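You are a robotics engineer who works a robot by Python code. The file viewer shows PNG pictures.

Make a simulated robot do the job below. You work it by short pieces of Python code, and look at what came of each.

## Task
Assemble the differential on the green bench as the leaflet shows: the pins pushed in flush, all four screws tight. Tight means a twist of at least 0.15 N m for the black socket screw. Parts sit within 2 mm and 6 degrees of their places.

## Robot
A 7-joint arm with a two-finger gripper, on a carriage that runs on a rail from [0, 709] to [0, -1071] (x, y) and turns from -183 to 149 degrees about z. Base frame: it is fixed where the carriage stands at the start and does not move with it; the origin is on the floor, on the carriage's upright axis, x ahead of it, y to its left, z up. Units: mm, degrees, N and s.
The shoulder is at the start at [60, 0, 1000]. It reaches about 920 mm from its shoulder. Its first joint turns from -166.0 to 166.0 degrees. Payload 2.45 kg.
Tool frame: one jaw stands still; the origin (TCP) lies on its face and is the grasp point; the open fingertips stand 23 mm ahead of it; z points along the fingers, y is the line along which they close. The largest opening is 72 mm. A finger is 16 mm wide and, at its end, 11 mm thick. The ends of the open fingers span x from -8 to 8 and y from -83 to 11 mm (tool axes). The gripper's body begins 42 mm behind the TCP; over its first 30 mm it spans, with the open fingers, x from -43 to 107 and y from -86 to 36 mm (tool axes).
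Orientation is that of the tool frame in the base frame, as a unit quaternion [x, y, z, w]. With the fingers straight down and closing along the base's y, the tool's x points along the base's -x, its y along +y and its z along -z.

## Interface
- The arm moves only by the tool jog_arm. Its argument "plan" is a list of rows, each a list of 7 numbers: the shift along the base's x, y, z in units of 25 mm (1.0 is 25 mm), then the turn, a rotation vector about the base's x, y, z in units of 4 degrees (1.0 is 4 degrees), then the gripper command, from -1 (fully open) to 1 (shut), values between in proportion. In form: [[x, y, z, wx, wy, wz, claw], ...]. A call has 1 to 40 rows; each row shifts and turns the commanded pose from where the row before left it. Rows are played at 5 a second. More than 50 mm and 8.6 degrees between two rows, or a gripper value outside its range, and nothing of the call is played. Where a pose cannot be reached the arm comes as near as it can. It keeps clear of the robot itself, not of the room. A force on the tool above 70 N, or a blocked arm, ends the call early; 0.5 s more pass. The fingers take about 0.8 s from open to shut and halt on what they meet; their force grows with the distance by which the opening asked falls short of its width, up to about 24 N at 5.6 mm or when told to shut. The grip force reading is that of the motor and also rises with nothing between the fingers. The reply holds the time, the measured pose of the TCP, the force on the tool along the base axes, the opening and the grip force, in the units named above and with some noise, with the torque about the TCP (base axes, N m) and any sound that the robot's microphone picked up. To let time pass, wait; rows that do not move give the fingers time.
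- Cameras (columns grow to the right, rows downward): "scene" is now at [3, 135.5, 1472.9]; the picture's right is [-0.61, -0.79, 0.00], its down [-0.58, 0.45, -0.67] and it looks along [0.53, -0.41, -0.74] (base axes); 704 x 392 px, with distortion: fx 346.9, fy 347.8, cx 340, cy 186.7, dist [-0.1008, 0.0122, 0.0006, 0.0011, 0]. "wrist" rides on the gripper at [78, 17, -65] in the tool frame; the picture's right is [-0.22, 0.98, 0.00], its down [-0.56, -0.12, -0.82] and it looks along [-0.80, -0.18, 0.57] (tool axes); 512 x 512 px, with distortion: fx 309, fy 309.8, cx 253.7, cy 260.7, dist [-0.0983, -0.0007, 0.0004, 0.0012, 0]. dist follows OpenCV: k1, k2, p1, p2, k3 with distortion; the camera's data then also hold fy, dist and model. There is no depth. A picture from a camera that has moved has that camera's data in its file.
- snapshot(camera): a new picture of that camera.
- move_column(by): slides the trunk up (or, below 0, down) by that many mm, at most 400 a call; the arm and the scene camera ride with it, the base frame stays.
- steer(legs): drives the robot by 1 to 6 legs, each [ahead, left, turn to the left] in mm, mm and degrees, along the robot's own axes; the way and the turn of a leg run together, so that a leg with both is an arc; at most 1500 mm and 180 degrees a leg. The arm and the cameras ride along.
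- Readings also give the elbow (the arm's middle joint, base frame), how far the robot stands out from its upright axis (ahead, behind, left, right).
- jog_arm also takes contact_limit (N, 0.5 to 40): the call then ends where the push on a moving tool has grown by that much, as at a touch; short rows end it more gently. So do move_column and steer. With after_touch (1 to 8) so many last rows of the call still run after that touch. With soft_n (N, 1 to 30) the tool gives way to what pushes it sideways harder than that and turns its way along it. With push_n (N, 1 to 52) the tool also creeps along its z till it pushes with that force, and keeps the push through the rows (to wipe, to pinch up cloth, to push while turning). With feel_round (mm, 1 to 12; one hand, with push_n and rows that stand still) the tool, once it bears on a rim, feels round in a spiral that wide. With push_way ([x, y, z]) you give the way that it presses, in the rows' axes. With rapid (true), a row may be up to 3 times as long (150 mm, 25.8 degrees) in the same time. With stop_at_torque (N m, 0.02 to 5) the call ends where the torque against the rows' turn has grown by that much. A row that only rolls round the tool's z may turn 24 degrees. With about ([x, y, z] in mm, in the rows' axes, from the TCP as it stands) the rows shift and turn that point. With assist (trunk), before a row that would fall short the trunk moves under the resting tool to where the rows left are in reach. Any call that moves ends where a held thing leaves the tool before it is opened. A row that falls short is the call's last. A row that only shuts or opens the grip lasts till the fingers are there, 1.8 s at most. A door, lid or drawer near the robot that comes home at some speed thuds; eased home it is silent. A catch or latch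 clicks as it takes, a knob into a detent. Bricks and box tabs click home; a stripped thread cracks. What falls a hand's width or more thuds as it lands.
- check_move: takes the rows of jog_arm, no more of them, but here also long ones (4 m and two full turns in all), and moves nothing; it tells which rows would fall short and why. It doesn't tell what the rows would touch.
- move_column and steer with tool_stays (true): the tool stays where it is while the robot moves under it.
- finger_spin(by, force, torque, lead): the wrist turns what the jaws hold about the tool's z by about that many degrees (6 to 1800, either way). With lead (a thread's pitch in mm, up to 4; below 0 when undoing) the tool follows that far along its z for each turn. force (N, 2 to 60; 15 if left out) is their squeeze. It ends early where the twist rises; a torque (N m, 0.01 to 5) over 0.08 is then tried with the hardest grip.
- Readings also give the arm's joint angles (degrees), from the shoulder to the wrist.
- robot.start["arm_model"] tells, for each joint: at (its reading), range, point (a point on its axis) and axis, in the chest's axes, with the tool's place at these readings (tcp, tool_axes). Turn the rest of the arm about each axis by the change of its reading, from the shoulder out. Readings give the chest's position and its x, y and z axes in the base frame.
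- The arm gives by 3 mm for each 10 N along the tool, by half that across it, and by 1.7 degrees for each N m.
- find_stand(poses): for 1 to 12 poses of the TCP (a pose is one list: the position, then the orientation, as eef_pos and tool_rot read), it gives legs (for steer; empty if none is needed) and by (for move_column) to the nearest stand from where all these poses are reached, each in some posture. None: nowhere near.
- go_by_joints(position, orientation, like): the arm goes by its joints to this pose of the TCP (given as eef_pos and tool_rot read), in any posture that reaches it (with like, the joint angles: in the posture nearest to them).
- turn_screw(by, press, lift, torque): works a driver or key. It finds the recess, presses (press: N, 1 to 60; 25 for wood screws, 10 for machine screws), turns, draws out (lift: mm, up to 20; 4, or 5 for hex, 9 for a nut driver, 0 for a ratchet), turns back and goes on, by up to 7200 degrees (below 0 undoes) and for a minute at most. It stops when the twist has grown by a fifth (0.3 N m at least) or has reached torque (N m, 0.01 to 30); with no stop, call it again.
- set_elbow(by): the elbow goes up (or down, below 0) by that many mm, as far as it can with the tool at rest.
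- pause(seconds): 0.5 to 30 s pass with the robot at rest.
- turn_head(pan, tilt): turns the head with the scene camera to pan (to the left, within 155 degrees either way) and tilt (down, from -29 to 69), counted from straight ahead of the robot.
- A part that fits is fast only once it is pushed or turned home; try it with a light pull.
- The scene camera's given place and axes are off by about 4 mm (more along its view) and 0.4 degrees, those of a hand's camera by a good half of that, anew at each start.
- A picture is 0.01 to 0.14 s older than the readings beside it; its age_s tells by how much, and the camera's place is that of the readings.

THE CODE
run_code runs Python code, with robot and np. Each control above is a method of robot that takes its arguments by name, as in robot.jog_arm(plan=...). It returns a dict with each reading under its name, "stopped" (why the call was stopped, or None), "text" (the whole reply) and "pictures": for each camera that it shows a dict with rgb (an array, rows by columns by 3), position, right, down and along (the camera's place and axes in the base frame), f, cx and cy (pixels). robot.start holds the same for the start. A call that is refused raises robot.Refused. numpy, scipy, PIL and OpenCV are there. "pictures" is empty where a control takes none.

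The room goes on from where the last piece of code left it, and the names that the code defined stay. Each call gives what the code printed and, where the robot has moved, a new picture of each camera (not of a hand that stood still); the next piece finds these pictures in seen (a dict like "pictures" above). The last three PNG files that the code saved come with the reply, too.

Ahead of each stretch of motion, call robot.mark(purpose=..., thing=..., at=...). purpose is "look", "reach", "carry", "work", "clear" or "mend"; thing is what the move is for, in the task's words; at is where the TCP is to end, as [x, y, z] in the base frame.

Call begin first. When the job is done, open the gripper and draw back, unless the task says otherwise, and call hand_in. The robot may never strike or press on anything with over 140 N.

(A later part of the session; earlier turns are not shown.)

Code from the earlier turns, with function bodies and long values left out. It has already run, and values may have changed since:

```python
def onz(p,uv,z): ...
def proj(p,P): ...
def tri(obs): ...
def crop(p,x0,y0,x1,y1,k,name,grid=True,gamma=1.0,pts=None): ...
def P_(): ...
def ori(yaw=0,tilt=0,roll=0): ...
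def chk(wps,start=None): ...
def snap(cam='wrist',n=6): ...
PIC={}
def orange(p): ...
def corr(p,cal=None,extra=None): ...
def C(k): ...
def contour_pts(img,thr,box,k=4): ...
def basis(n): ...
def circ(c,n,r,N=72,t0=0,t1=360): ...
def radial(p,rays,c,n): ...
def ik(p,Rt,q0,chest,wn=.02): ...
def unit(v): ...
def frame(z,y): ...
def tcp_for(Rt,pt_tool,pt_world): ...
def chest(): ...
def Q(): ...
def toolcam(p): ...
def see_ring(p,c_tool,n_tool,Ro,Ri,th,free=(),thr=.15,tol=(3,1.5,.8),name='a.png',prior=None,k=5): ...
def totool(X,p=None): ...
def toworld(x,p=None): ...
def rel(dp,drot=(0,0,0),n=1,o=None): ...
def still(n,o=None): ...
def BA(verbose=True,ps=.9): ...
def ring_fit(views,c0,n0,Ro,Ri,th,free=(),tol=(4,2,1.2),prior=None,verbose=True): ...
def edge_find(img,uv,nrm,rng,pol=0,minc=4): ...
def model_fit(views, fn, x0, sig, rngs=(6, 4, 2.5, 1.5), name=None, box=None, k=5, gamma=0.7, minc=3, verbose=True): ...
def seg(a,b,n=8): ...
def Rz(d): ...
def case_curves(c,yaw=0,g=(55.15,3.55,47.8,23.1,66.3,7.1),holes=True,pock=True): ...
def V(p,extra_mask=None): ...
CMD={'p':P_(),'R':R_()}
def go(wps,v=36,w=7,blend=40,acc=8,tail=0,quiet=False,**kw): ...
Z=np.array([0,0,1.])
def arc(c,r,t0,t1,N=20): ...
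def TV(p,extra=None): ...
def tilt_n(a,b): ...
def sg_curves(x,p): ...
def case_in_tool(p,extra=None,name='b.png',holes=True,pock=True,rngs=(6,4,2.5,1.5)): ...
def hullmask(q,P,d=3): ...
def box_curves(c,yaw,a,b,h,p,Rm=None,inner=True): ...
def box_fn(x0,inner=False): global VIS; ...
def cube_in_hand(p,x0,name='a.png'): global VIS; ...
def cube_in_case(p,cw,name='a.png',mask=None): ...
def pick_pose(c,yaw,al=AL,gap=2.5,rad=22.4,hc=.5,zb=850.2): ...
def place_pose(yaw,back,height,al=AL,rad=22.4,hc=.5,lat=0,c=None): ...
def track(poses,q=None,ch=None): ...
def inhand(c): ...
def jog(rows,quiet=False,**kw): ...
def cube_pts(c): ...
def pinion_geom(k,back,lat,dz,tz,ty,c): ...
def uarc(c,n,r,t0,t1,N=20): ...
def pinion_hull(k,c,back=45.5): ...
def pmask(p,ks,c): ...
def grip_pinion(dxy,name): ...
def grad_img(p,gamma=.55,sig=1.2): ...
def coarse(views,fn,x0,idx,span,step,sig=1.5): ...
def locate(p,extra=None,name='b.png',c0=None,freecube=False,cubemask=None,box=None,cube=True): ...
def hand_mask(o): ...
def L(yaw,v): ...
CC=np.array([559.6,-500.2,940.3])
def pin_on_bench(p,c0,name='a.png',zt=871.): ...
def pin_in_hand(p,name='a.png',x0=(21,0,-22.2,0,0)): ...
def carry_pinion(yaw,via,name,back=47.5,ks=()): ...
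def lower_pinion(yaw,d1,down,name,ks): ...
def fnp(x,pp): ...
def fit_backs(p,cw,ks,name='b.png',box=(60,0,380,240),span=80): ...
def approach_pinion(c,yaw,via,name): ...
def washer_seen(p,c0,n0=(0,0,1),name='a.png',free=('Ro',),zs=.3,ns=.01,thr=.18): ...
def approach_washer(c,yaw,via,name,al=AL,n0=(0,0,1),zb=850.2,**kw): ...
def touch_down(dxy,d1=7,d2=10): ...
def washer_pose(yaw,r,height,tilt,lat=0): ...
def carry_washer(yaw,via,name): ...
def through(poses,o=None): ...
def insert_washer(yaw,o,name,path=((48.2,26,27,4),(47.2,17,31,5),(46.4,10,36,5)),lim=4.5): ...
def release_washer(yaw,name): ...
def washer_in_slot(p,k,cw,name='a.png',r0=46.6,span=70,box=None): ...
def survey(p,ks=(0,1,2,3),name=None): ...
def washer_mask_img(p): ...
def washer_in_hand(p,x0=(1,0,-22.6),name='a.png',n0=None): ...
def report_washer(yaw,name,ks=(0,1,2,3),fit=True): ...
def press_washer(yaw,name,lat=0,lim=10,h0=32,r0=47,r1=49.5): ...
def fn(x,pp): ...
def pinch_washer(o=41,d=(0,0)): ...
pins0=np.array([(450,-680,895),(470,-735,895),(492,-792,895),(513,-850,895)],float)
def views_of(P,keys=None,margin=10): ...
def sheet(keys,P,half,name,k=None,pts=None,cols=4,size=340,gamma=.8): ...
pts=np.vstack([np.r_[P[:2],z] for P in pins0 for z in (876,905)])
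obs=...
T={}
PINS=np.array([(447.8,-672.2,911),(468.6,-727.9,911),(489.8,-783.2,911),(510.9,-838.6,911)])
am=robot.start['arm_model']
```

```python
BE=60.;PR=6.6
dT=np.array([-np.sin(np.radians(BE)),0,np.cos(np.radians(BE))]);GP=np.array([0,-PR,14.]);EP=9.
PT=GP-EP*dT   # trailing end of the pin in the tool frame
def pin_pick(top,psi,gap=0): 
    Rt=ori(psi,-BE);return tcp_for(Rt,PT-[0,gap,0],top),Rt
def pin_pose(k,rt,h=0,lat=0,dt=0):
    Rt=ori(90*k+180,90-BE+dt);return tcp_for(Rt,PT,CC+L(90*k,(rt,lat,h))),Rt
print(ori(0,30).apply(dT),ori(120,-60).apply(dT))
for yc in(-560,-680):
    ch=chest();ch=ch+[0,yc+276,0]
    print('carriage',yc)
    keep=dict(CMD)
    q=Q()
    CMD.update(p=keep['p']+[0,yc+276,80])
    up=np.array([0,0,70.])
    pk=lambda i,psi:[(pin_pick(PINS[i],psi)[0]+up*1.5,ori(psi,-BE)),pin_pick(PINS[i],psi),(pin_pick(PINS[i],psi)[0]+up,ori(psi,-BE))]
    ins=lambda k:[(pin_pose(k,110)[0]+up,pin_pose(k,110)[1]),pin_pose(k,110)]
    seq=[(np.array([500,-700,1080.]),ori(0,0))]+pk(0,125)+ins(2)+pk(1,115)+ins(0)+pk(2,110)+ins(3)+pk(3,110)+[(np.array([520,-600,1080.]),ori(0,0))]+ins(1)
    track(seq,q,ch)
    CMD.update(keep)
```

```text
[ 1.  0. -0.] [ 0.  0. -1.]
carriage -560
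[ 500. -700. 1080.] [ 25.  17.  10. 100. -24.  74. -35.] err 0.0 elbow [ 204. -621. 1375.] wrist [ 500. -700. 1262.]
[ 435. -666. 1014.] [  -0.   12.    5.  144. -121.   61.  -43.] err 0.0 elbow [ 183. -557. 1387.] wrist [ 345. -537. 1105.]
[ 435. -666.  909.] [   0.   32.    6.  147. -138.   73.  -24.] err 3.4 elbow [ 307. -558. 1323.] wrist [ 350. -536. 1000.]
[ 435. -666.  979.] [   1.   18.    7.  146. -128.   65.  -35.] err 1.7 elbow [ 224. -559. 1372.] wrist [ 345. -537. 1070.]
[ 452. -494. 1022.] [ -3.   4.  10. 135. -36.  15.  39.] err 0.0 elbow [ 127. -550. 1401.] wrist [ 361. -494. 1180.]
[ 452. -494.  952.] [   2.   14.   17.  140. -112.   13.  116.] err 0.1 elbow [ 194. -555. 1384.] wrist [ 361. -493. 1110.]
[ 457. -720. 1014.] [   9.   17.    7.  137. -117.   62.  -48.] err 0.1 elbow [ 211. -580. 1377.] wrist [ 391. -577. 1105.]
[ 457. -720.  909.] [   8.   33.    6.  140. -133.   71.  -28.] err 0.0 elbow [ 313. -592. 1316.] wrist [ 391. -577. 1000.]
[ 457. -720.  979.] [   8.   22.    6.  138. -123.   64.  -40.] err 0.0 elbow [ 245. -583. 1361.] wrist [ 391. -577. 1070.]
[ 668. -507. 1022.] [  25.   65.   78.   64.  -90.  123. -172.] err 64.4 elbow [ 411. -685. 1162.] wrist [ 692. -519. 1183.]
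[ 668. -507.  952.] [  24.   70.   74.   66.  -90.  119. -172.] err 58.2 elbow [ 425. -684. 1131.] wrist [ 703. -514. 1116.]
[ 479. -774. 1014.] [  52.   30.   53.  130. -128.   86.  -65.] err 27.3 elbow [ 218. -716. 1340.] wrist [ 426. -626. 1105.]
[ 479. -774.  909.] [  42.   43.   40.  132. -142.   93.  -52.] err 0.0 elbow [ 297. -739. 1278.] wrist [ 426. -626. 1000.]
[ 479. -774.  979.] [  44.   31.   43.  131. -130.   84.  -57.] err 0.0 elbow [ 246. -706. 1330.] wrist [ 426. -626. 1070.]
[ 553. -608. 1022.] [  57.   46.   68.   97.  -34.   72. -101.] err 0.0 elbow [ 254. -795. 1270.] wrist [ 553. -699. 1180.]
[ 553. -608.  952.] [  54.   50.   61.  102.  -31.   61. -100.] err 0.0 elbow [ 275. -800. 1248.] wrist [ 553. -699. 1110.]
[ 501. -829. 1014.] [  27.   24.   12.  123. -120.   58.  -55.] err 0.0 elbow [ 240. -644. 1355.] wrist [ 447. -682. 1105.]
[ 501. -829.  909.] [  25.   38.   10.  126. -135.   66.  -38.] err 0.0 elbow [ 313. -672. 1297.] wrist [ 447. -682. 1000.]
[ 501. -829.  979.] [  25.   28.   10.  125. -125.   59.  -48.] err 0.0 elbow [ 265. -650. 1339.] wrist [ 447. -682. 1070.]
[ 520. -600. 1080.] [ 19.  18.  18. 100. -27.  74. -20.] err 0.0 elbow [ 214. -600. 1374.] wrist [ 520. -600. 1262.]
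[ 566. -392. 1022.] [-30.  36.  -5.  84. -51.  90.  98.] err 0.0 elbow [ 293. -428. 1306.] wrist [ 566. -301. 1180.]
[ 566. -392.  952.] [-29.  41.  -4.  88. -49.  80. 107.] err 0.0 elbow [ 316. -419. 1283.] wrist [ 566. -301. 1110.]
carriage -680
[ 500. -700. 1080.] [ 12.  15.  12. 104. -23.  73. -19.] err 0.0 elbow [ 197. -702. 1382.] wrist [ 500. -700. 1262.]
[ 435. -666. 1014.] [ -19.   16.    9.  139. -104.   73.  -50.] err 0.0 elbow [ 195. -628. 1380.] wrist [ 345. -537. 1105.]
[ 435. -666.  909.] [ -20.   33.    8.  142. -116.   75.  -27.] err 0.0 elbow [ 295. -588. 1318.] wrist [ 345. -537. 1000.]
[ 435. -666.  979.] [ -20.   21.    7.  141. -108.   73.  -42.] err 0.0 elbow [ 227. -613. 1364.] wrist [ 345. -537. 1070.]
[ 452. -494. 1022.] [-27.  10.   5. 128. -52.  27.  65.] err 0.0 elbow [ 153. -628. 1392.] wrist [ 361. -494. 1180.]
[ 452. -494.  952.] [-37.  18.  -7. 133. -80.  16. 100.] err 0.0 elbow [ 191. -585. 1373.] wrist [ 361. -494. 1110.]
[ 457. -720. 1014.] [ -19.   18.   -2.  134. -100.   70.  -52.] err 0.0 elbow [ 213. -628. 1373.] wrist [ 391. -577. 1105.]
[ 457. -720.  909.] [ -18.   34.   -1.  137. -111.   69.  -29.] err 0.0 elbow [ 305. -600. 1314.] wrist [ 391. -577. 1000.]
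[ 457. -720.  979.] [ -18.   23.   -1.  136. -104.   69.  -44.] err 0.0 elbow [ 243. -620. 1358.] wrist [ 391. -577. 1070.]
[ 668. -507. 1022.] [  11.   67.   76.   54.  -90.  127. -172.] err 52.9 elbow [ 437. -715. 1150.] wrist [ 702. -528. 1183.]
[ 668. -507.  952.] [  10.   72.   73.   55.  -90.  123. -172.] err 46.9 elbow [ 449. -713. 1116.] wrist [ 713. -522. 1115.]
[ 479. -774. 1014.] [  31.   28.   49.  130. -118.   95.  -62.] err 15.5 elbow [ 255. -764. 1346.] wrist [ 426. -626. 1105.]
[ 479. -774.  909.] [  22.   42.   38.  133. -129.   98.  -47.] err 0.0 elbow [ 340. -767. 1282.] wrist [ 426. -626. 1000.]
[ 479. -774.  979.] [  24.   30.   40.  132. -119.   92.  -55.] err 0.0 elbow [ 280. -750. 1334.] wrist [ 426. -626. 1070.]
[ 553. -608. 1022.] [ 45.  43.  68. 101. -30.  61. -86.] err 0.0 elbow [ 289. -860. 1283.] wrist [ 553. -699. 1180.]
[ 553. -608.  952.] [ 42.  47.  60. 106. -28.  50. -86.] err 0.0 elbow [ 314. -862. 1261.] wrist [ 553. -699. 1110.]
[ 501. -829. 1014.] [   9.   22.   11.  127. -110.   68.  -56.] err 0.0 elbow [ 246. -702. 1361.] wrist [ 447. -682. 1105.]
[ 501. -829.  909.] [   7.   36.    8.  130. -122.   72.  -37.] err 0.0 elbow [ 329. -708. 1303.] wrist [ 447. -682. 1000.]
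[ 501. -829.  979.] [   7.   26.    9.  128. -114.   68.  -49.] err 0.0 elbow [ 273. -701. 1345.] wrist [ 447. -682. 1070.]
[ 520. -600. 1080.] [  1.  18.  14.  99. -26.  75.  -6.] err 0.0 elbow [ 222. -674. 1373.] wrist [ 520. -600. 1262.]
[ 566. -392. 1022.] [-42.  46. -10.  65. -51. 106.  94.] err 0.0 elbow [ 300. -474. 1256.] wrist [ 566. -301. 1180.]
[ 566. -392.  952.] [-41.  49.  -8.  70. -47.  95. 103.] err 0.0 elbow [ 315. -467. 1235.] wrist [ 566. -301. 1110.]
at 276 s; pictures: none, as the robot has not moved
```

```python
def setbeta(b,zg=14.,e=9.):
    global BE,dT,GP,EP,PT
    BE=b;dT=np.array([-np.sin(np.radians(BE)),0,np.cos(np.radians(BE))]);GP=np.array([0,-PR,zg]);EP=e;PT=GP-EP*dT
setbeta(64)
for yc in(-410,):
    ch=chest();ch=ch+[0,yc+276,0]
    print('carriage',yc)
    keep=dict(CMD)
    q=Q()
    CMD.update(p=keep['p']+[0,yc+276,0])
    up=np.array([0,0,50.])
    pk=lambda i,psi:[(pin_pick(PINS[i],psi)[0]+up*1.5,ori(psi,-BE)),pin_pick(PINS[i],psi),(pin_pick(PINS[i],psi)[0]+up,ori(psi,-BE))]
    ins=lambda k:[(pin_pose(k,110)[0]+up,pin_pose(k,110)[1]),pin_pose(k,110),pin_pose(k,86),(CC+L(90*k,(74,0,12)),ori(90*k+180,0))]
    mid=lambda y,t=0:[(np.array([560,-640,1060.]),ori(y,t))]
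    seq=pk(0,15)+ins(2)+pk(1,10)+mid(-80)+ins(0)+mid(-80)+pk(2,20)+ins(3)+pk(3,30)+mid(-30)+ins(1)
    track(seq,q,ch)
    CMD.update(keep)
```

```text
carriage -410
[ 458. -663.  983.] [ 19.  47.  -3.  83. -80. 132. -77.] err 0.0 elbow [ 366. -518. 1245.] wrist [ 616. -620. 1063.]
[ 458. -663.  908.] [ 22.  54.   1.  84. -76. 123. -65.] err 0.0 elbow [ 387. -539. 1205.] wrist [ 616. -620.  988.]
[ 458. -663.  958.] [ 20.  50.  -1.  84. -78. 129. -73.] err 0.0 elbow [ 373. -525. 1233.] wrist [ 616. -620. 1038.]
[ 452. -494. 1003.] [ 38.   8.  25. 134.   7.  16. -27.] err 0.0 elbow [ 144. -455. 1395.] wrist [ 373. -494. 1166.]
[ 452. -494.  953.] [ 34.  15.  22. 137.   9.   4. -25.] err 0.0 elbow [ 184. -477. 1381.] wrist [ 373. -494. 1116.]
[ 476. -494.  953.] [ 29.  17.  17. 133.   8.   6. -24.] err 0.0 elbow [ 200. -475. 1376.] wrist [ 397. -494. 1116.]
[ 486. -500.  952.] [ 15.  23.   4. 116. -15.  47. -22.] err 0.0 elbow [ 250. -459. 1356.] wrist [ 486. -500. 1134.]
[ 480. -719.  983.] [ 16.  56. -20.  68. -77. 137. -93.] err 0.0 elbow [ 397. -521. 1198.] wrist [ 641. -691. 1063.]
[ 480. -719.  908.] [ 19.  61. -14.  69. -72. 129. -81.] err 0.0 elbow [ 410. -540. 1162.] wrist [ 641. -691.  988.]
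[ 480. -719.  958.] [ 18.  57. -15.  69. -76. 135. -88.] err 0.0 elbow [ 399. -531. 1189.] wrist [ 641. -691. 1038.]
[ 560. -640. 1060.] [ 13.  31. -18.  82. -13.  80.  25.] err 0.0 elbow [ 291. -477. 1328.] wrist [ 560. -640. 1242.]
[ 667. -507. 1003.] [ -0.  61. -28.  39. -37. 139. 109.] err 0.0 elbow [ 430. -426. 1168.] wrist [ 746. -507. 1166.]
[ 667. -507.  953.] [ -1.  62. -25.  45. -29. 126. 118.] err 0.0 elbow [ 434. -423. 1159.] wrist [ 746. -507. 1116.]
[ 643. -507.  953.] [ -2.  57. -25.  57. -26. 117. 122.] err 0.0 elbow [ 419. -413. 1191.] wrist [ 722. -507. 1116.]
[ 634. -500.  952.] [ -4.  42. -22.  84.  -1.  67. 140.] err 0.0 elbow [ 357. -402. 1277.] wrist [ 634. -500. 1134.]
[ 560. -640. 1060.] [ 27.  30.   4.  82. -25.  80.  34.] err 0.0 elbow [ 272. -516. 1331.] wrist [ 560. -640. 1242.]
[ 499. -773.  983.] [ 24.  58.  -8.  60. -91. 136. -97.] err 0.0 elbow [ 391. -563. 1181.] wrist [ 653. -717. 1063.]
[ 499. -773.  908.] [ 26.  64.  -2.  61. -88. 130. -86.] err 0.0 elbow [ 400. -581. 1143.] wrist [ 653. -717.  988.]
[ 499. -773.  958.] [ 25.  60.  -5.  61. -90. 134. -93.] err 0.0 elbow [ 393. -570. 1170.] wrist [ 653. -717. 1038.]
[ 553. -607. 1003.] [  55.   43.   43.   86.  -26.   82. -131.] err 0.0 elbow [ 251. -636. 1279.] wrist [ 553. -687. 1166.]
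[ 553. -607.  953.] [  53.   45.   39.   89.  -23.   74. -131.] err 0.0 elbow [ 266. -642. 1264.] wrist [ 553. -687. 1116.]
[ 553. -583.  953.] [  51.   44.   38.   92.  -20.   71. -129.] err 0.0 elbow [ 268. -629. 1272.] wrist [ 553. -663. 1116.]
[ 560. -574.  952.] [  34.   35.   23.   97.  -33.   59. -110.] err 0.0 elbow [ 287. -544. 1310.] wrist [ 560. -574. 1134.]
[ 518. -827.  983.] [  20.   63.  -24.   52.  -76.  120. -102.] err 0.0 elbow [ 410. -554. 1150.] wrist [ 660. -745. 1063.]
[ 518. -827.  908.] [ 22.  68. -19.  53. -76. 115. -93.] err 0.0 elbow [ 418. -567. 1114.] wrist [ 660. -745.  988.]
[ 518. -827.  958.] [ 22.  64. -19.  53. -78. 119. -99.] err 0.0 elbow [ 410. -562. 1141.] wrist [ 660. -745. 1038.]
[ 560. -640. 1060.] [ 23.  30.  -2.  82. -22.  80. -18.] err 0.0 elbow [ 276. -506. 1331.] wrist [ 560. -640. 1242.]
[ 566. -393. 1003.] [-24.  31. -19.  97. -38.  68.  90.] err 0.0 elbow [ 283. -324. 1328.] wrist [ 566. -314. 1166.]
[ 566. -393.  953.] [-23.  35. -17. 101. -37.  60.  96.] err 0.0 elbow [ 305. -319. 1311.] wrist [ 566. -314. 1116.]
[ 566. -417.  953.] [-20.  34. -17. 101. -37.  59.  95.] err 0.0 elbow [ 306. -332. 1314.] wrist [ 566. -338. 1116.]
[ 560. -426.  952.] [  1.  30.  -1. 103. -14.  54.  73.] err 0.0 elbow [ 298. -416. 1329.] wrist [ 560. -426. 1134.]
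at 276 s; pictures: none, as the robot has not moved
```

```python
setbeta(65)
up=np.array([0,0,50.])
seq=pk(0,15)+ins(2)
track(seq)
pg,Rg=pin_pick(PINS[0],15,gap=4);print(pg)
for pt in [(-43,0,-72),(-20,36,-42),(-20,36,-72),(-20,-86,-42),(-20,-86,-72),(-8,0,23),(8,0,23),(-8,-35,23)]: print(pt,pg+Rg.apply(pt))
# screws
scr=np.array([(690,-505,890),(620,-650,890),(385,-715,890),(385,-855,890)],float)
for P in scr: print(sorted([v for v in views_of(P) if v[0][0]=='w'],key=lambda v:v[1]))
```

```text
[ 458. -663.  983.] [ 27.  56. -10.  65. -88. 133. -94.] err 0.0 elbow [ 376. -445. 1192.] wrist [ 617. -620. 1060.]
[ 458. -663.  908.] [ 29.  62.  -5.  66. -85. 127. -83.] err 0.0 elbow [ 386. -464. 1154.] wrist [ 617. -620.  985.]
[ 458. -663.  958.] [ 28.  58.  -7.  66. -87. 131. -90.] err 0.0 elbow [ 378. -453. 1181.] wrist [ 617. -620. 1035.]
[ 453. -494. 1003.] [ 64.  17.  35. 123.   3.  25. -46.] err 0.0 elbow [ 144. -400. 1378.] wrist [ 376. -494. 1168.]
[ 453. -494.  953.] [ 60.  23.  31. 127.   5.  14. -45.] err 0.0 elbow [ 169. -428. 1361.] wrist [ 376. -494. 1118.]
[ 477. -494.  953.] [ 55.  24.  28. 123.   4.  16. -43.] err 0.0 elbow [ 187. -427. 1356.] wrist [ 400. -494. 1118.]
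[ 486. -500.  952.] [ 35.  29.  10. 107. -20.  52. -35.] err 0.0 elbow [ 250. -402. 1337.] wrist [ 486. -500. 1134.]
[ 457.3 -658.7  907.9]
(-43, 0, -72) [ 537.9 -637.1  899.4]
(-20, 36, -42) [ 492.9 -611.9  907.5]
(-20, 36, -72) [ 519.2 -604.8  920.2]
(-20, -86, -42) [ 524.5 -729.7  907.5]
(-20, -86, -72) [ 550.8 -722.7  920.2]
(-8, 0, 23) [ 440.4 -663.2  890.9]
(8, 0, 23) [ 433.9 -664.9  905.4]
(-8, -35, 23) [ 449.5 -697.   890.9]
[('w29', 230, [225, 139]), ('w60', 231, [229, 133]), ('w61', 231, [229, 133]), ('w43', 233, [434, 16]), ('w58', 233, [228, 138]), ('w64', 233, [231, 157]), ('w59', 235, [227, 137]), ('w63', 235, [232, 152]), ('w62', 236, [230, 149]), ('w57', 237, [226, 131]), ('w28', 238, [228, 106]), ('w9', 245, [243, 290]), ('w19', 250, [240, 290]), ('w15', 258, [241, 263]), ('w16', 259, [241, 263]), ('w18', 260, [240, 266]), ('w17', 262, [240, 263]), ('w8', 267, [239, 254]), ('w14', 269, [241, 249]), ('w10', 270, [240, 248]), ('w30', 270, [210, 163]), ('w20', 274, [241, 245]), ('w37', 282, [82, 149]), ('w2', 377, [337, 261]), ('w1', 732, [383, 285])]
[('w81', 246, [322, 147]), ('w42', 248, [318, 134]), ('w80', 248, [317, 132]), ('w48', 250, [470, 28]), ('w68', 253, [43, 169]), ('w41', 254, [316, 98]), ('w82', 264, [339, 204]), ('w67', 265, [54, 157]), ('w66', 266, [58, 160]), ('w9', 270, [30, 263]), ('w23', 273, [48, 246]), ('w19', 275, [31, 264]), ('w22', 275, [55, 233]), ('w65', 276, [50, 169]), ('w15', 283, [39, 237]), ('w16', 283, [41, 237]), ('w18', 284, [40, 240]), ('w17', 286, [42, 237]), ('w8', 292, [44, 228]), ('w14', 293, [48, 223]), ('w10', 294, [47, 222]), ('w20', 297, [51, 219]), ('w24', 299, [63, 206]), ('w43', 300, [356, 216]), ('w2', 343, [200, 238]), ('w1', 655, [316, 276])]
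[('w80', 374, [99, 209]), ('w81', 374, [104, 216]), ('w42', 377, [99, 200]), ('w41', 378, [95, 176]), ('w48', 388, [439, 278]), ('w43', 415, [179, 300])]
[('w80', 487, [160, 235]), ('w81', 491, [163, 234]), ('w41', 495, [156, 196]), ('w42', 495, [158, 213]), ('w1', 509, [178, 215])]
at 276 s; pictures: none, as the robot has not moved
```

```python
sheet(['w65','w82','w80','w48','w43','w2','w23','s69'],np.array([620,-650,875.]),40,'a.png',cols=4,size=340,gamma=.8)
sheet(['w65','w30','w43','w37','w76','w82','w2','s69'],np.array([690,-505,875.]),40,'b.png',cols=4,size=340,gamma=.8)
sheet(['w80','w41','w48','w43','w82','w1','s69','s1'],np.array([385,-715,875.]),40,'c.png',cols=4,size=340,gamma=.8)
```

```text
at 276 s; pictures: a.png, b.png, c.png
```

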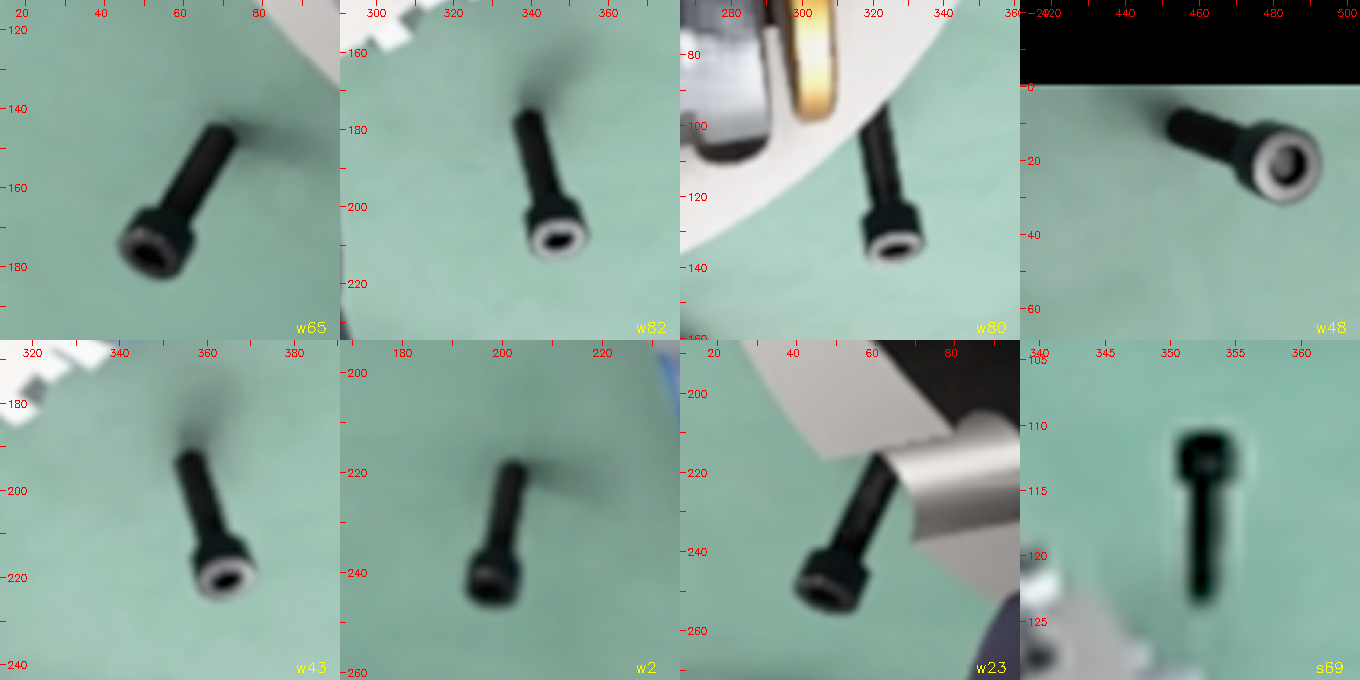

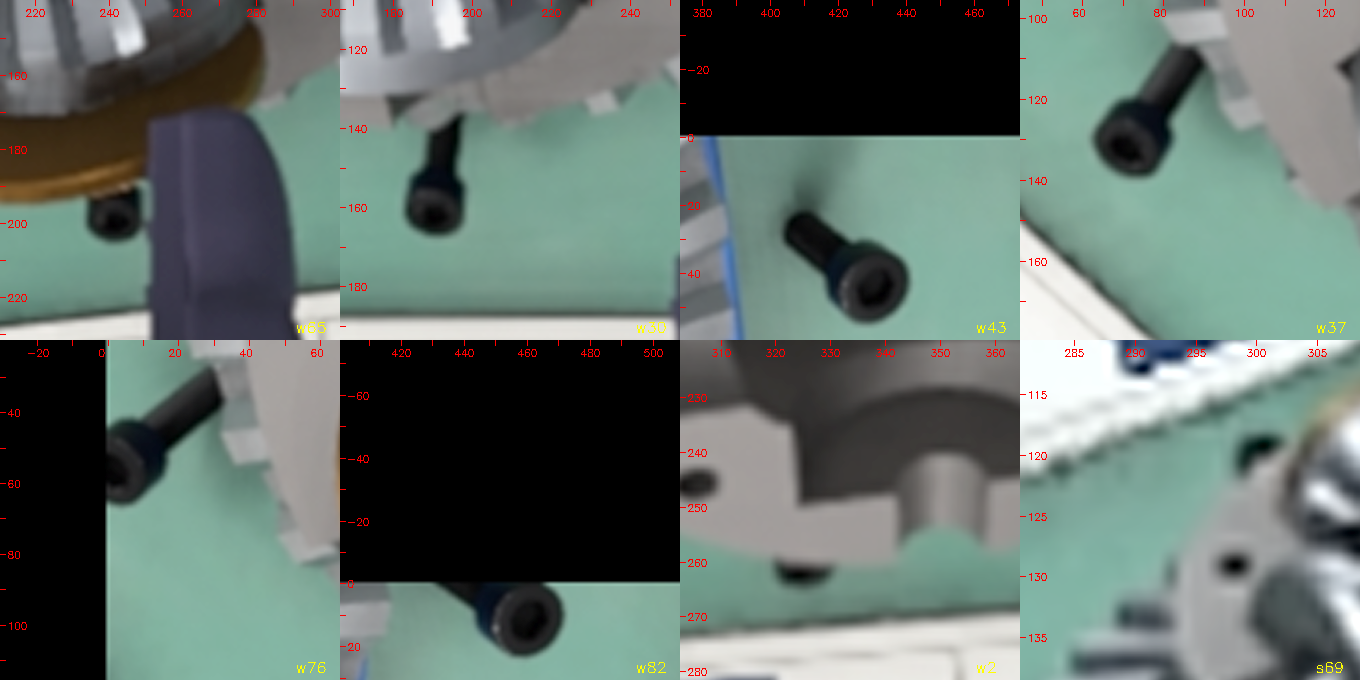

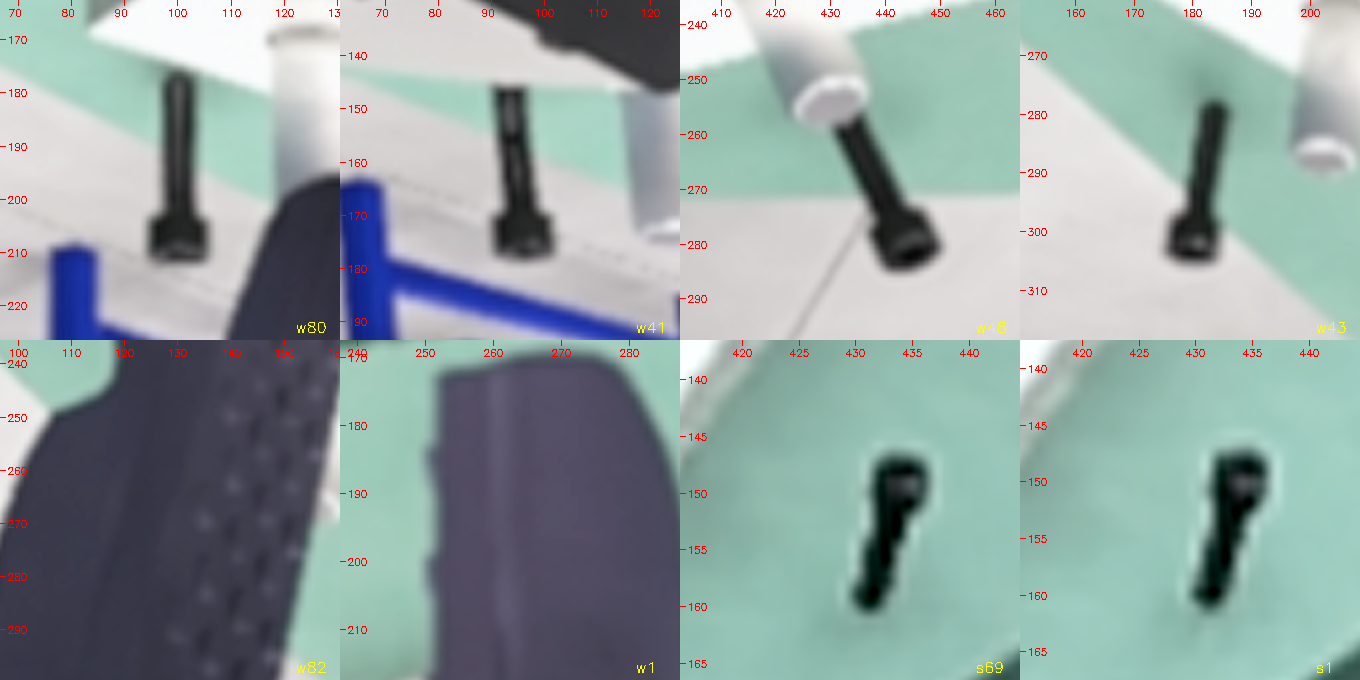

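```python
obs={'B':[('w65',(51.5,177)),('w82',(347,209)),('w80',(326,135)),('w48',(483.5,21.2)),('w43',(364.5,220.5)),('w2',(197.5,243)),('w23',(48.5,251))],
'A':[('w65',(241.8,199)),('w30',(190.5,161.5)),('w43',(430.5,43.5)),('w37',(71,132)),('w82',(460.5,11.5))],
'C':[('w80',(100.3,210)),('w41',(96.5,176)),('w48',(444.5,281)),('w43',(180,303)),('s69',(434.2,148.6))],
'Bt':[('w65',(70,147)),('w82',(339.3,177.5)),('w48',(455,10)),('w43',(356,193)),('w2',(202.3,219.5))]}
SCR={}
for k,o in obs.items():
    SCR[k],e=tri([(C(a),b) for a,b in o]);print(k,SCR[k],e)
sheet(['w80','w41','w82','w1','w43','s69','s1','s11'],np.array([385,-855,875.]),40,'c.png',cols=4,size=340,gamma=.8)
```

```text
B [ 626.5 -656.1  890.5] [[-2.3, 0.5], [-0.1, -0.9], [-0.0, -0.0], [-1.9, -2.2], [-0.8, -1.3], [-0.4, 0.4], [-1.5, 1.4]]
A [ 686.4 -519.6  889.9] [[-2.5, 0.0], [0.9, -0.3], [-0.7, -1.3], [-1.4, 1.4], [-0.8, -1.1]]
C [ 381.4 -722.   888.9] [[0.2, 0.2], [0.3, 1.3], [-1.0, -1.8], [-0.6, -0.3], [0.4, -0.2]]
Bt [ 626.7 -655.5  852.4] [[-2.3, 0.9], [-0.1, -0.1], [-1.8, -1.5], [-0.7, -0.9], [-0.3, 0.4]]
at 276 s; pictures: c.png
```

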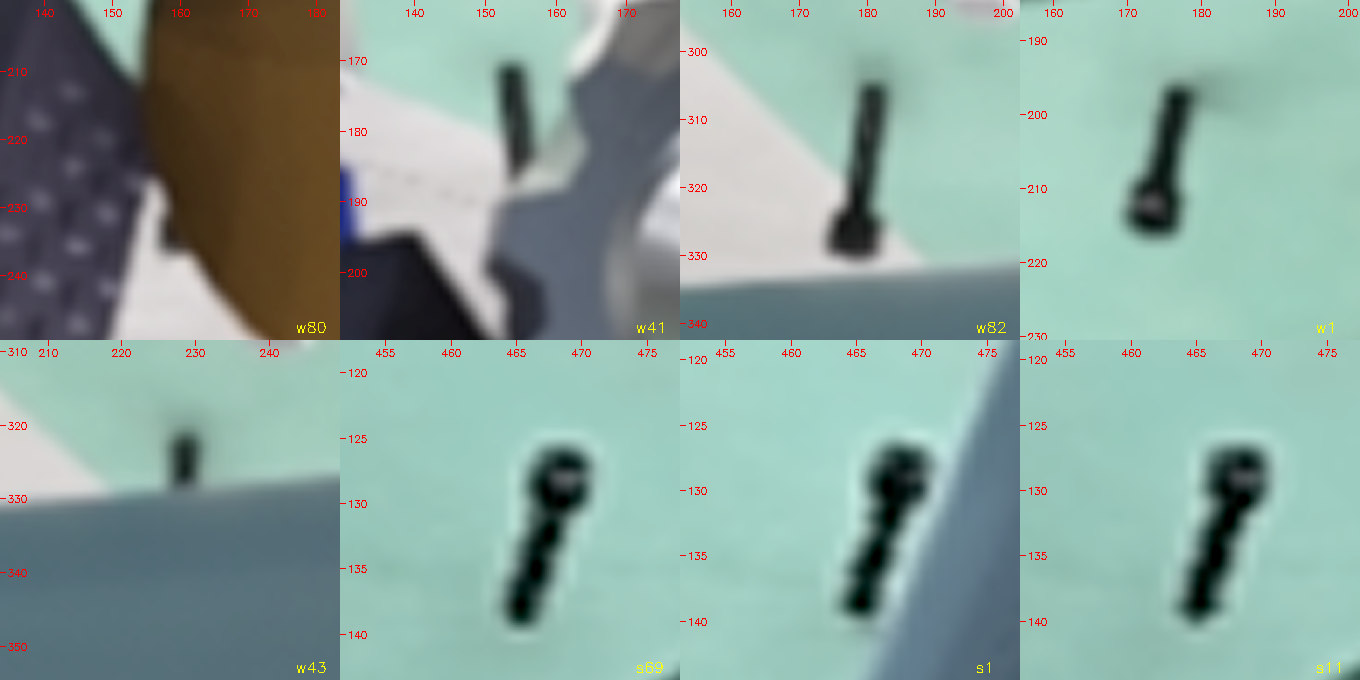

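```python
SCR['D'],e=tri([(C('w82'),(178,328.5)),(C('w1'),(173.5,213.5)),(C('s69'),(468.6,127.8))]);print(SCR['D'],e)
def pin_curves(q,t,d,l0=3,l1=28,r=None,top=True):
    r=r or PR;d=unit(np.array(d,float));v=q['position']-t;v=v-(v@d)*d;D=np.linalg.norm(v);v/=D;s=np.cross(d,v);a=r/D
    ls=np.linspace(l0,l1,14)[:,None]*d
    cs=[(t+ls+r*(sg*np.sqrt(1-a*a)*s+a*v),0) for sg in(1,-1)]
    if top:
        th=np.radians(np.linspace(100,260,14))[:,None];cs.append((t+.5*d+(r-.5)*(np.cos(th)*v+np.sin(th)*s),0))
    return cs
def pin_seen(p,top,name='a.png'):
    q=V(p)
    fn=lambda x,pp:pin_curves(pp,np.array([x[0],x[1],x[2]]),-Z,r=x[3])
    x=coarse([q],fn,[*top,PR],[0,1],(4,4),.5)
    x=model_fit([q],fn,x,[3,3,.5,.3],rngs=(3,2,1.5),name=name,k=8,gamma=1.3)
    return x
def approach_pin(i,psi,via,name):
    pg,Rg=pin_pick(PINS[i],psi,gap=4.5)
    wps=via+[(pg+[0,0,70],Rg,26),(pg+[0,0,26],Rg,26)]
    t=chk(wps);print(t)
    if not t.startswith('every'): return None
    robot.mark(purpose='reach',thing='pin',at=pg.tolist())
    go(wps,v=32,tail=1)
    PIC[name]=snap();return pin_seen(PIC[name],PINS[i])
p0=CMD['p']
x=approach_pin(0,2,[(p0+[-15,-25,25],ori(-75,-5),35)],'w83')
```

```text
[ 382.2 -861.8  887.8] [[0.0, -0.3], [0.2, 0.1], [0.2, -0.1]]
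every row is in reach
t 280.1 pos [461.5, -662.9, 933.7] z [-0.905, -0.031, -0.425] y [-0.032, 0.999, -0.006] F [0.5, -0.2, 1.0] T [0.0, 0.02, 0.03] open 26.1 gf 0.1 stop None
   q [29.3, 64.7, -11.2, 55.7, -88.5, 147.1, -98.1] elbow [388.2, -473.0, 1137.4] sound None
   meas-cmd [ 1.4 -2.2 -0.2] [-0.3 -0.2 -0.2]
fit [450.14, -672.23, 910.99, 6.52] sd [0.21, 0.27, 0.5, 0.16] med px 0.15 n 25
at 280 s; pictures: scene, wrist, a.png
```

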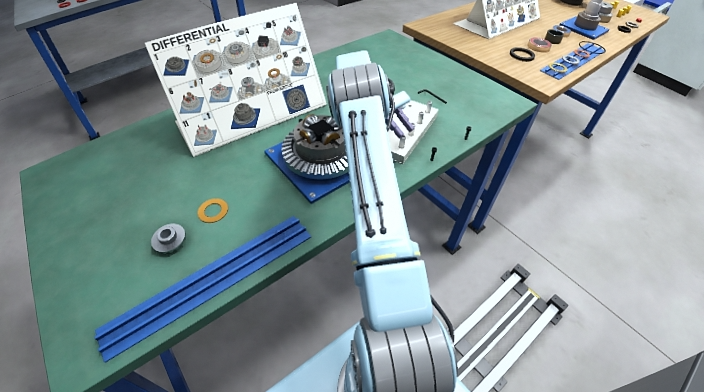

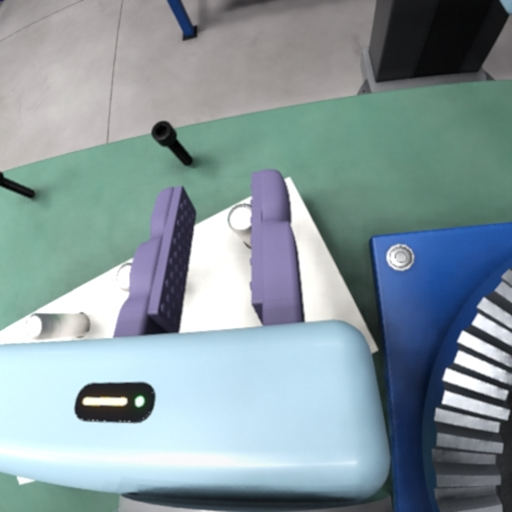

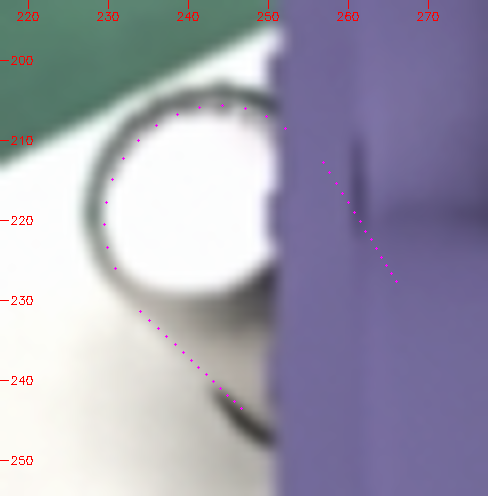

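```python
p=PIC['w83'];q=V(p)
def top_fit(p,top,name='a.png',r0=5.4):
    q=V(p);fn=lambda x,pp:[(circ(x[:3],Z,x[3],40),0)]
    x=coarse([q],fn,[*top,r0],[0,1],(4,4),.4,sig=.8)
    return model_fit([q],fn,x,[3,3,.05,.15],rngs=(1.5,1.2),name=name,k=10,gamma=1.3)
x=top_fit(p,[450,-672.3,911]);print(onz(q,(242.3,217.3),911),totool(x[:3]),P_(),CMD['p'])
u=proj(q,np.vstack([circ(P,Z,6.5,20) for P in PINS]+[circ(SCR[k],Z,6,12) for k in 'CD']))
crop(q,0,100,300,350,4.4,'b.png',pts=u,gamma=1.3)
```

```text
fit [449.61, -673.94, 911.0, 5.41] sd [0.14, 0.13, 0.05, 0.09] med px 0.4 n 29
[ 449.5 -672.4  911. ] [-15.4 -10.5  20.8] [ 461.5 -662.9  933.7] [ 460.1 -660.7  933.9]
at 280 s; pictures: a.png, b.png
```

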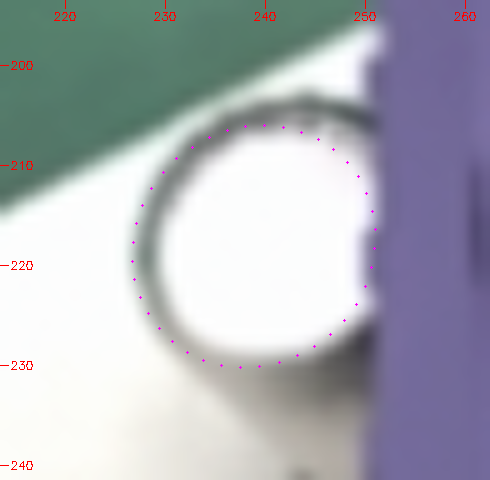

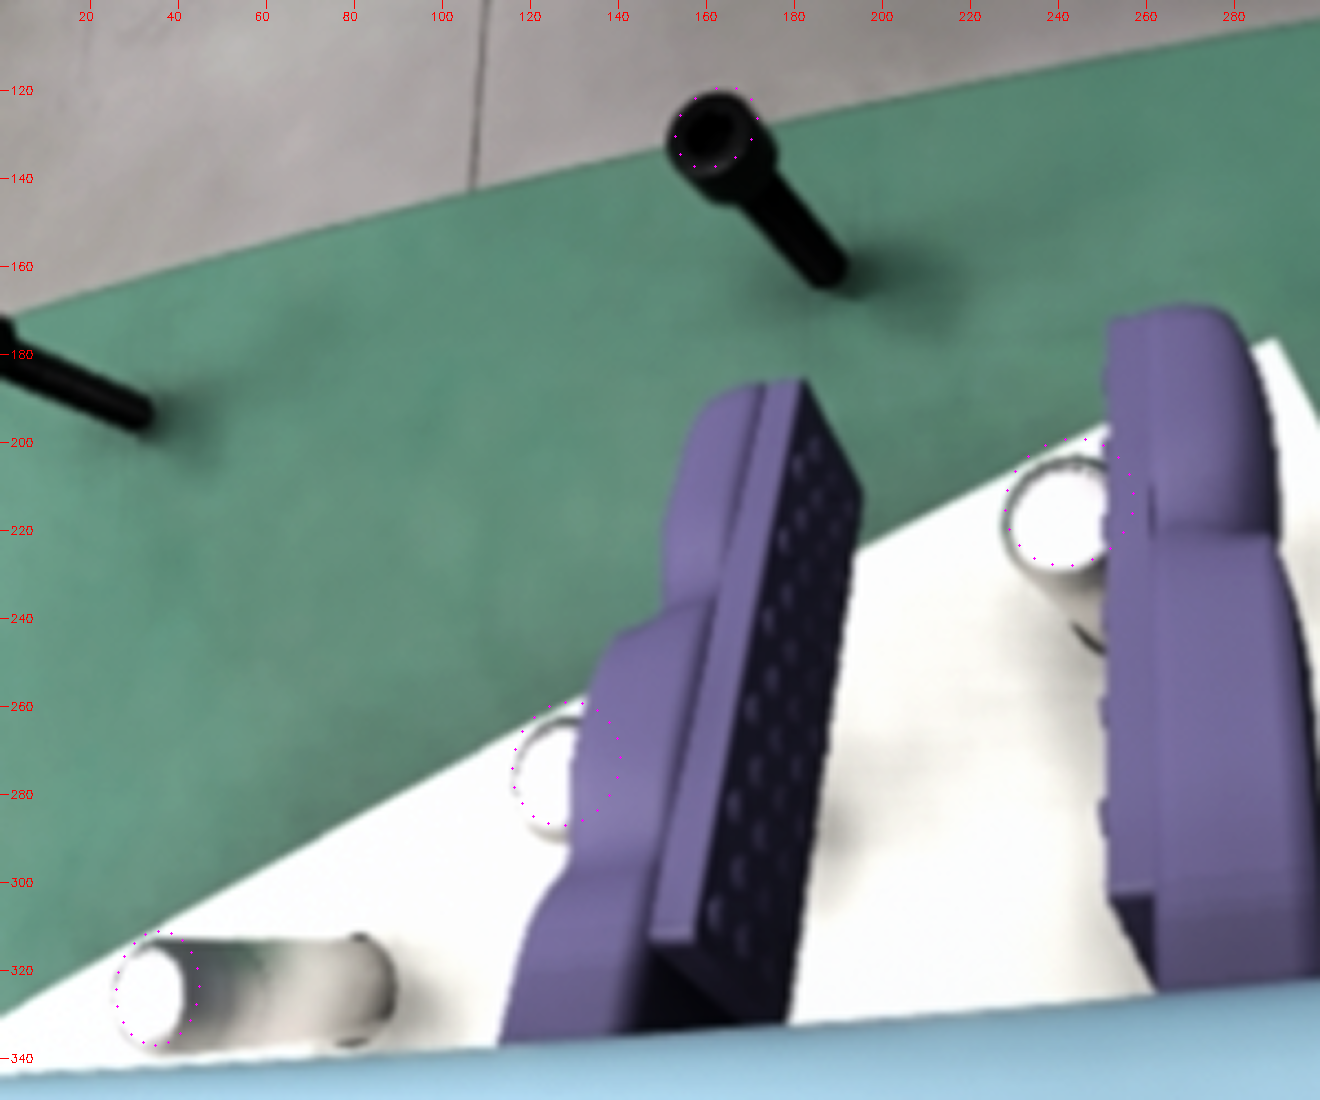

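```python
def grip_pin(top,psi,name,o=9):
    pg,Rg=pin_pick(top,psi,gap=4);p2,_=pin_pick(top,psi,gap=.3)
    robot.mark(purpose='reach',thing='pin',at=p2.tolist())
    r=jog(through([(pg+[0,0,12],Rg,2),(pg,Rg,2)])+[]);
    if r['stopped']: return
    r=jog(through([(p2,Rg,2)],o=19)+still(1,14)+still(3,o))
    PIC[name]=snap();q=toolcam(PIC[name])
    crop(q,170,150,300,290,7,'a.png',gamma=1,pts=proj(q,circ(PT,dT,PR,30)))
grip_pin(np.array([448.8,-672.5,911]),2,'w84')
```

```text
t 281.1 pos [461.8, -662.4, 907.9] z [-0.906, -0.03, -0.423] y [-0.031, 1.0, -0.004] F [0.0, -0.1, -0.6] T [0.02, -0.02, 0.01] open 26.1 gf 0.0 stop None
   q [30.7, 66.7, -7.7, 55.5, -88.5, 145.5, -93.9] elbow [389.4, -477.7, 1121.7] sound None
   meas-cmd [ 0.7 -0.9 -0. ] [-0.2 -0.  -0.2]
t 282.9 pos [463.1, -664.2, 905.5] z [-0.905, -0.03, -0.425] y [-0.031, 1.0, -0.004] F [-0.3, -0.1, -0.1] T [0.0, -0.03, -0.05] open 12.8 gf 14.2 stop None
   q [30.8, 67.2, -8.0, 54.8, -88.6, 145.6, -94.3] elbow [388.1, -479.3, 1119.1] sound None
   meas-cmd [ 1.9  1.  -2.4] [-0.2 -0.2 -0.2]
at 283 s; pictures: scene, wrist, a.png
```

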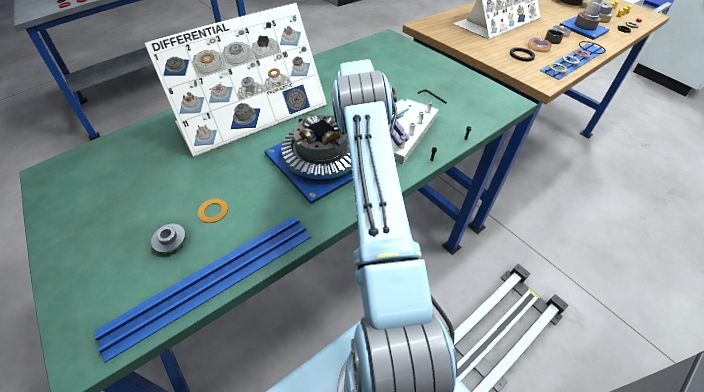

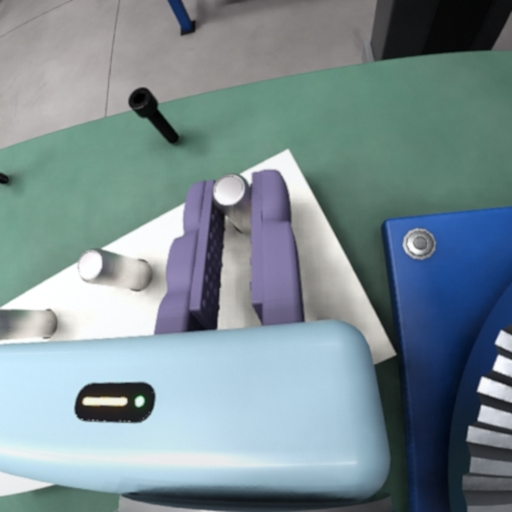

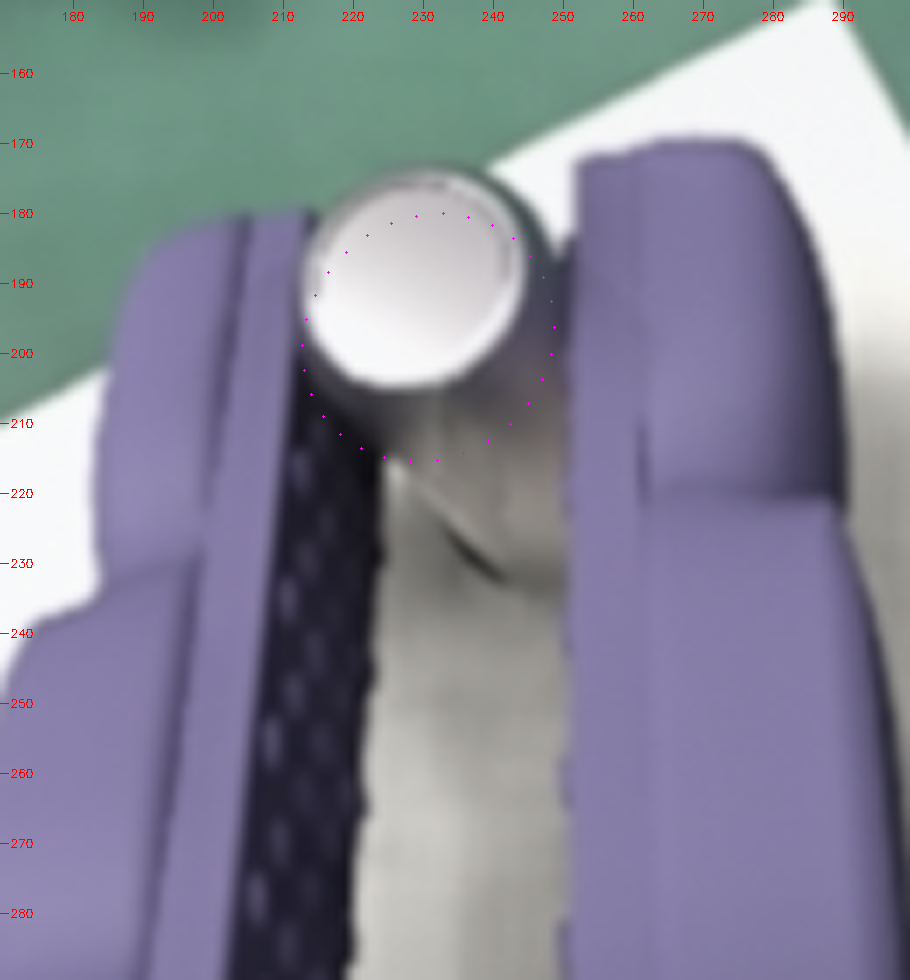

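```python
q=TV(PIC['w84'])
fn=lambda x,pp:[(circ(x[:3],dT,5.45,40),0)]
x0=PT+np.array([2.5,0,1.5]);x=coarse([q],fn,x0,[1,2],(3,4),.4,sig=.8);x=model_fit([q],fn,x,[1.5,.4,3],rngs=(2,1.5),name='c.png',k=8);print(PT,x)
def carry_pin(k,via,name,rt=112,h=15):
    pp,Rq=pin_pose(k,rt,h)
    wps=via+[(pp+L(90*k,(5,0,40)),Rq,None),(pp,Rq,None)]
    t=chk(wps);print(t)
    if not t.startswith('every'): return None
    robot.mark(purpose='carry',thing='pin',at=pin_pose(k,90)[0].tolist())
    go(wps,v=30,w=7,acc=6,tail=2,blend=30)
    PIC[name]=snap();return PIC[name]
PT=x.copy()
p0=CMD['p']
p=carry_pin(2,[(p0+[0,0,62],None,None,16),(np.array([448,-590,1015.]),ori(0,-25),None)],'w85')
crop(p,150,100,330,290,6,'a.png',gamma=.8)
```

```text
fit [11.44, -6.09, 10.91] sd [0.91, 0.23, 1.07] med px 0.19 n 26
[ 8.2 -6.6 10.2] [11.4 -6.1 10.9]
every row is in reach
t 287.6 pos [452.9, -494.0, 970.4] z [0.42, -0.002, -0.908] y [0.01, 1.0, 0.002] F [0.2, 0.2, -1.0] T [0.0, 0.02, -0.02] open 12.8 gf 14.2 stop None
   q [66.3, 21.8, 38.6, 125.6, -6.3, 17.9, -34.6] elbow [154.4, -428.7, 1361.4] sound None
   meas-cmd [-0.5  0.1  0.4] [ 0.1  0.2 -0.6]
at 288 s; pictures: scene, wrist, c.png, a.png
```

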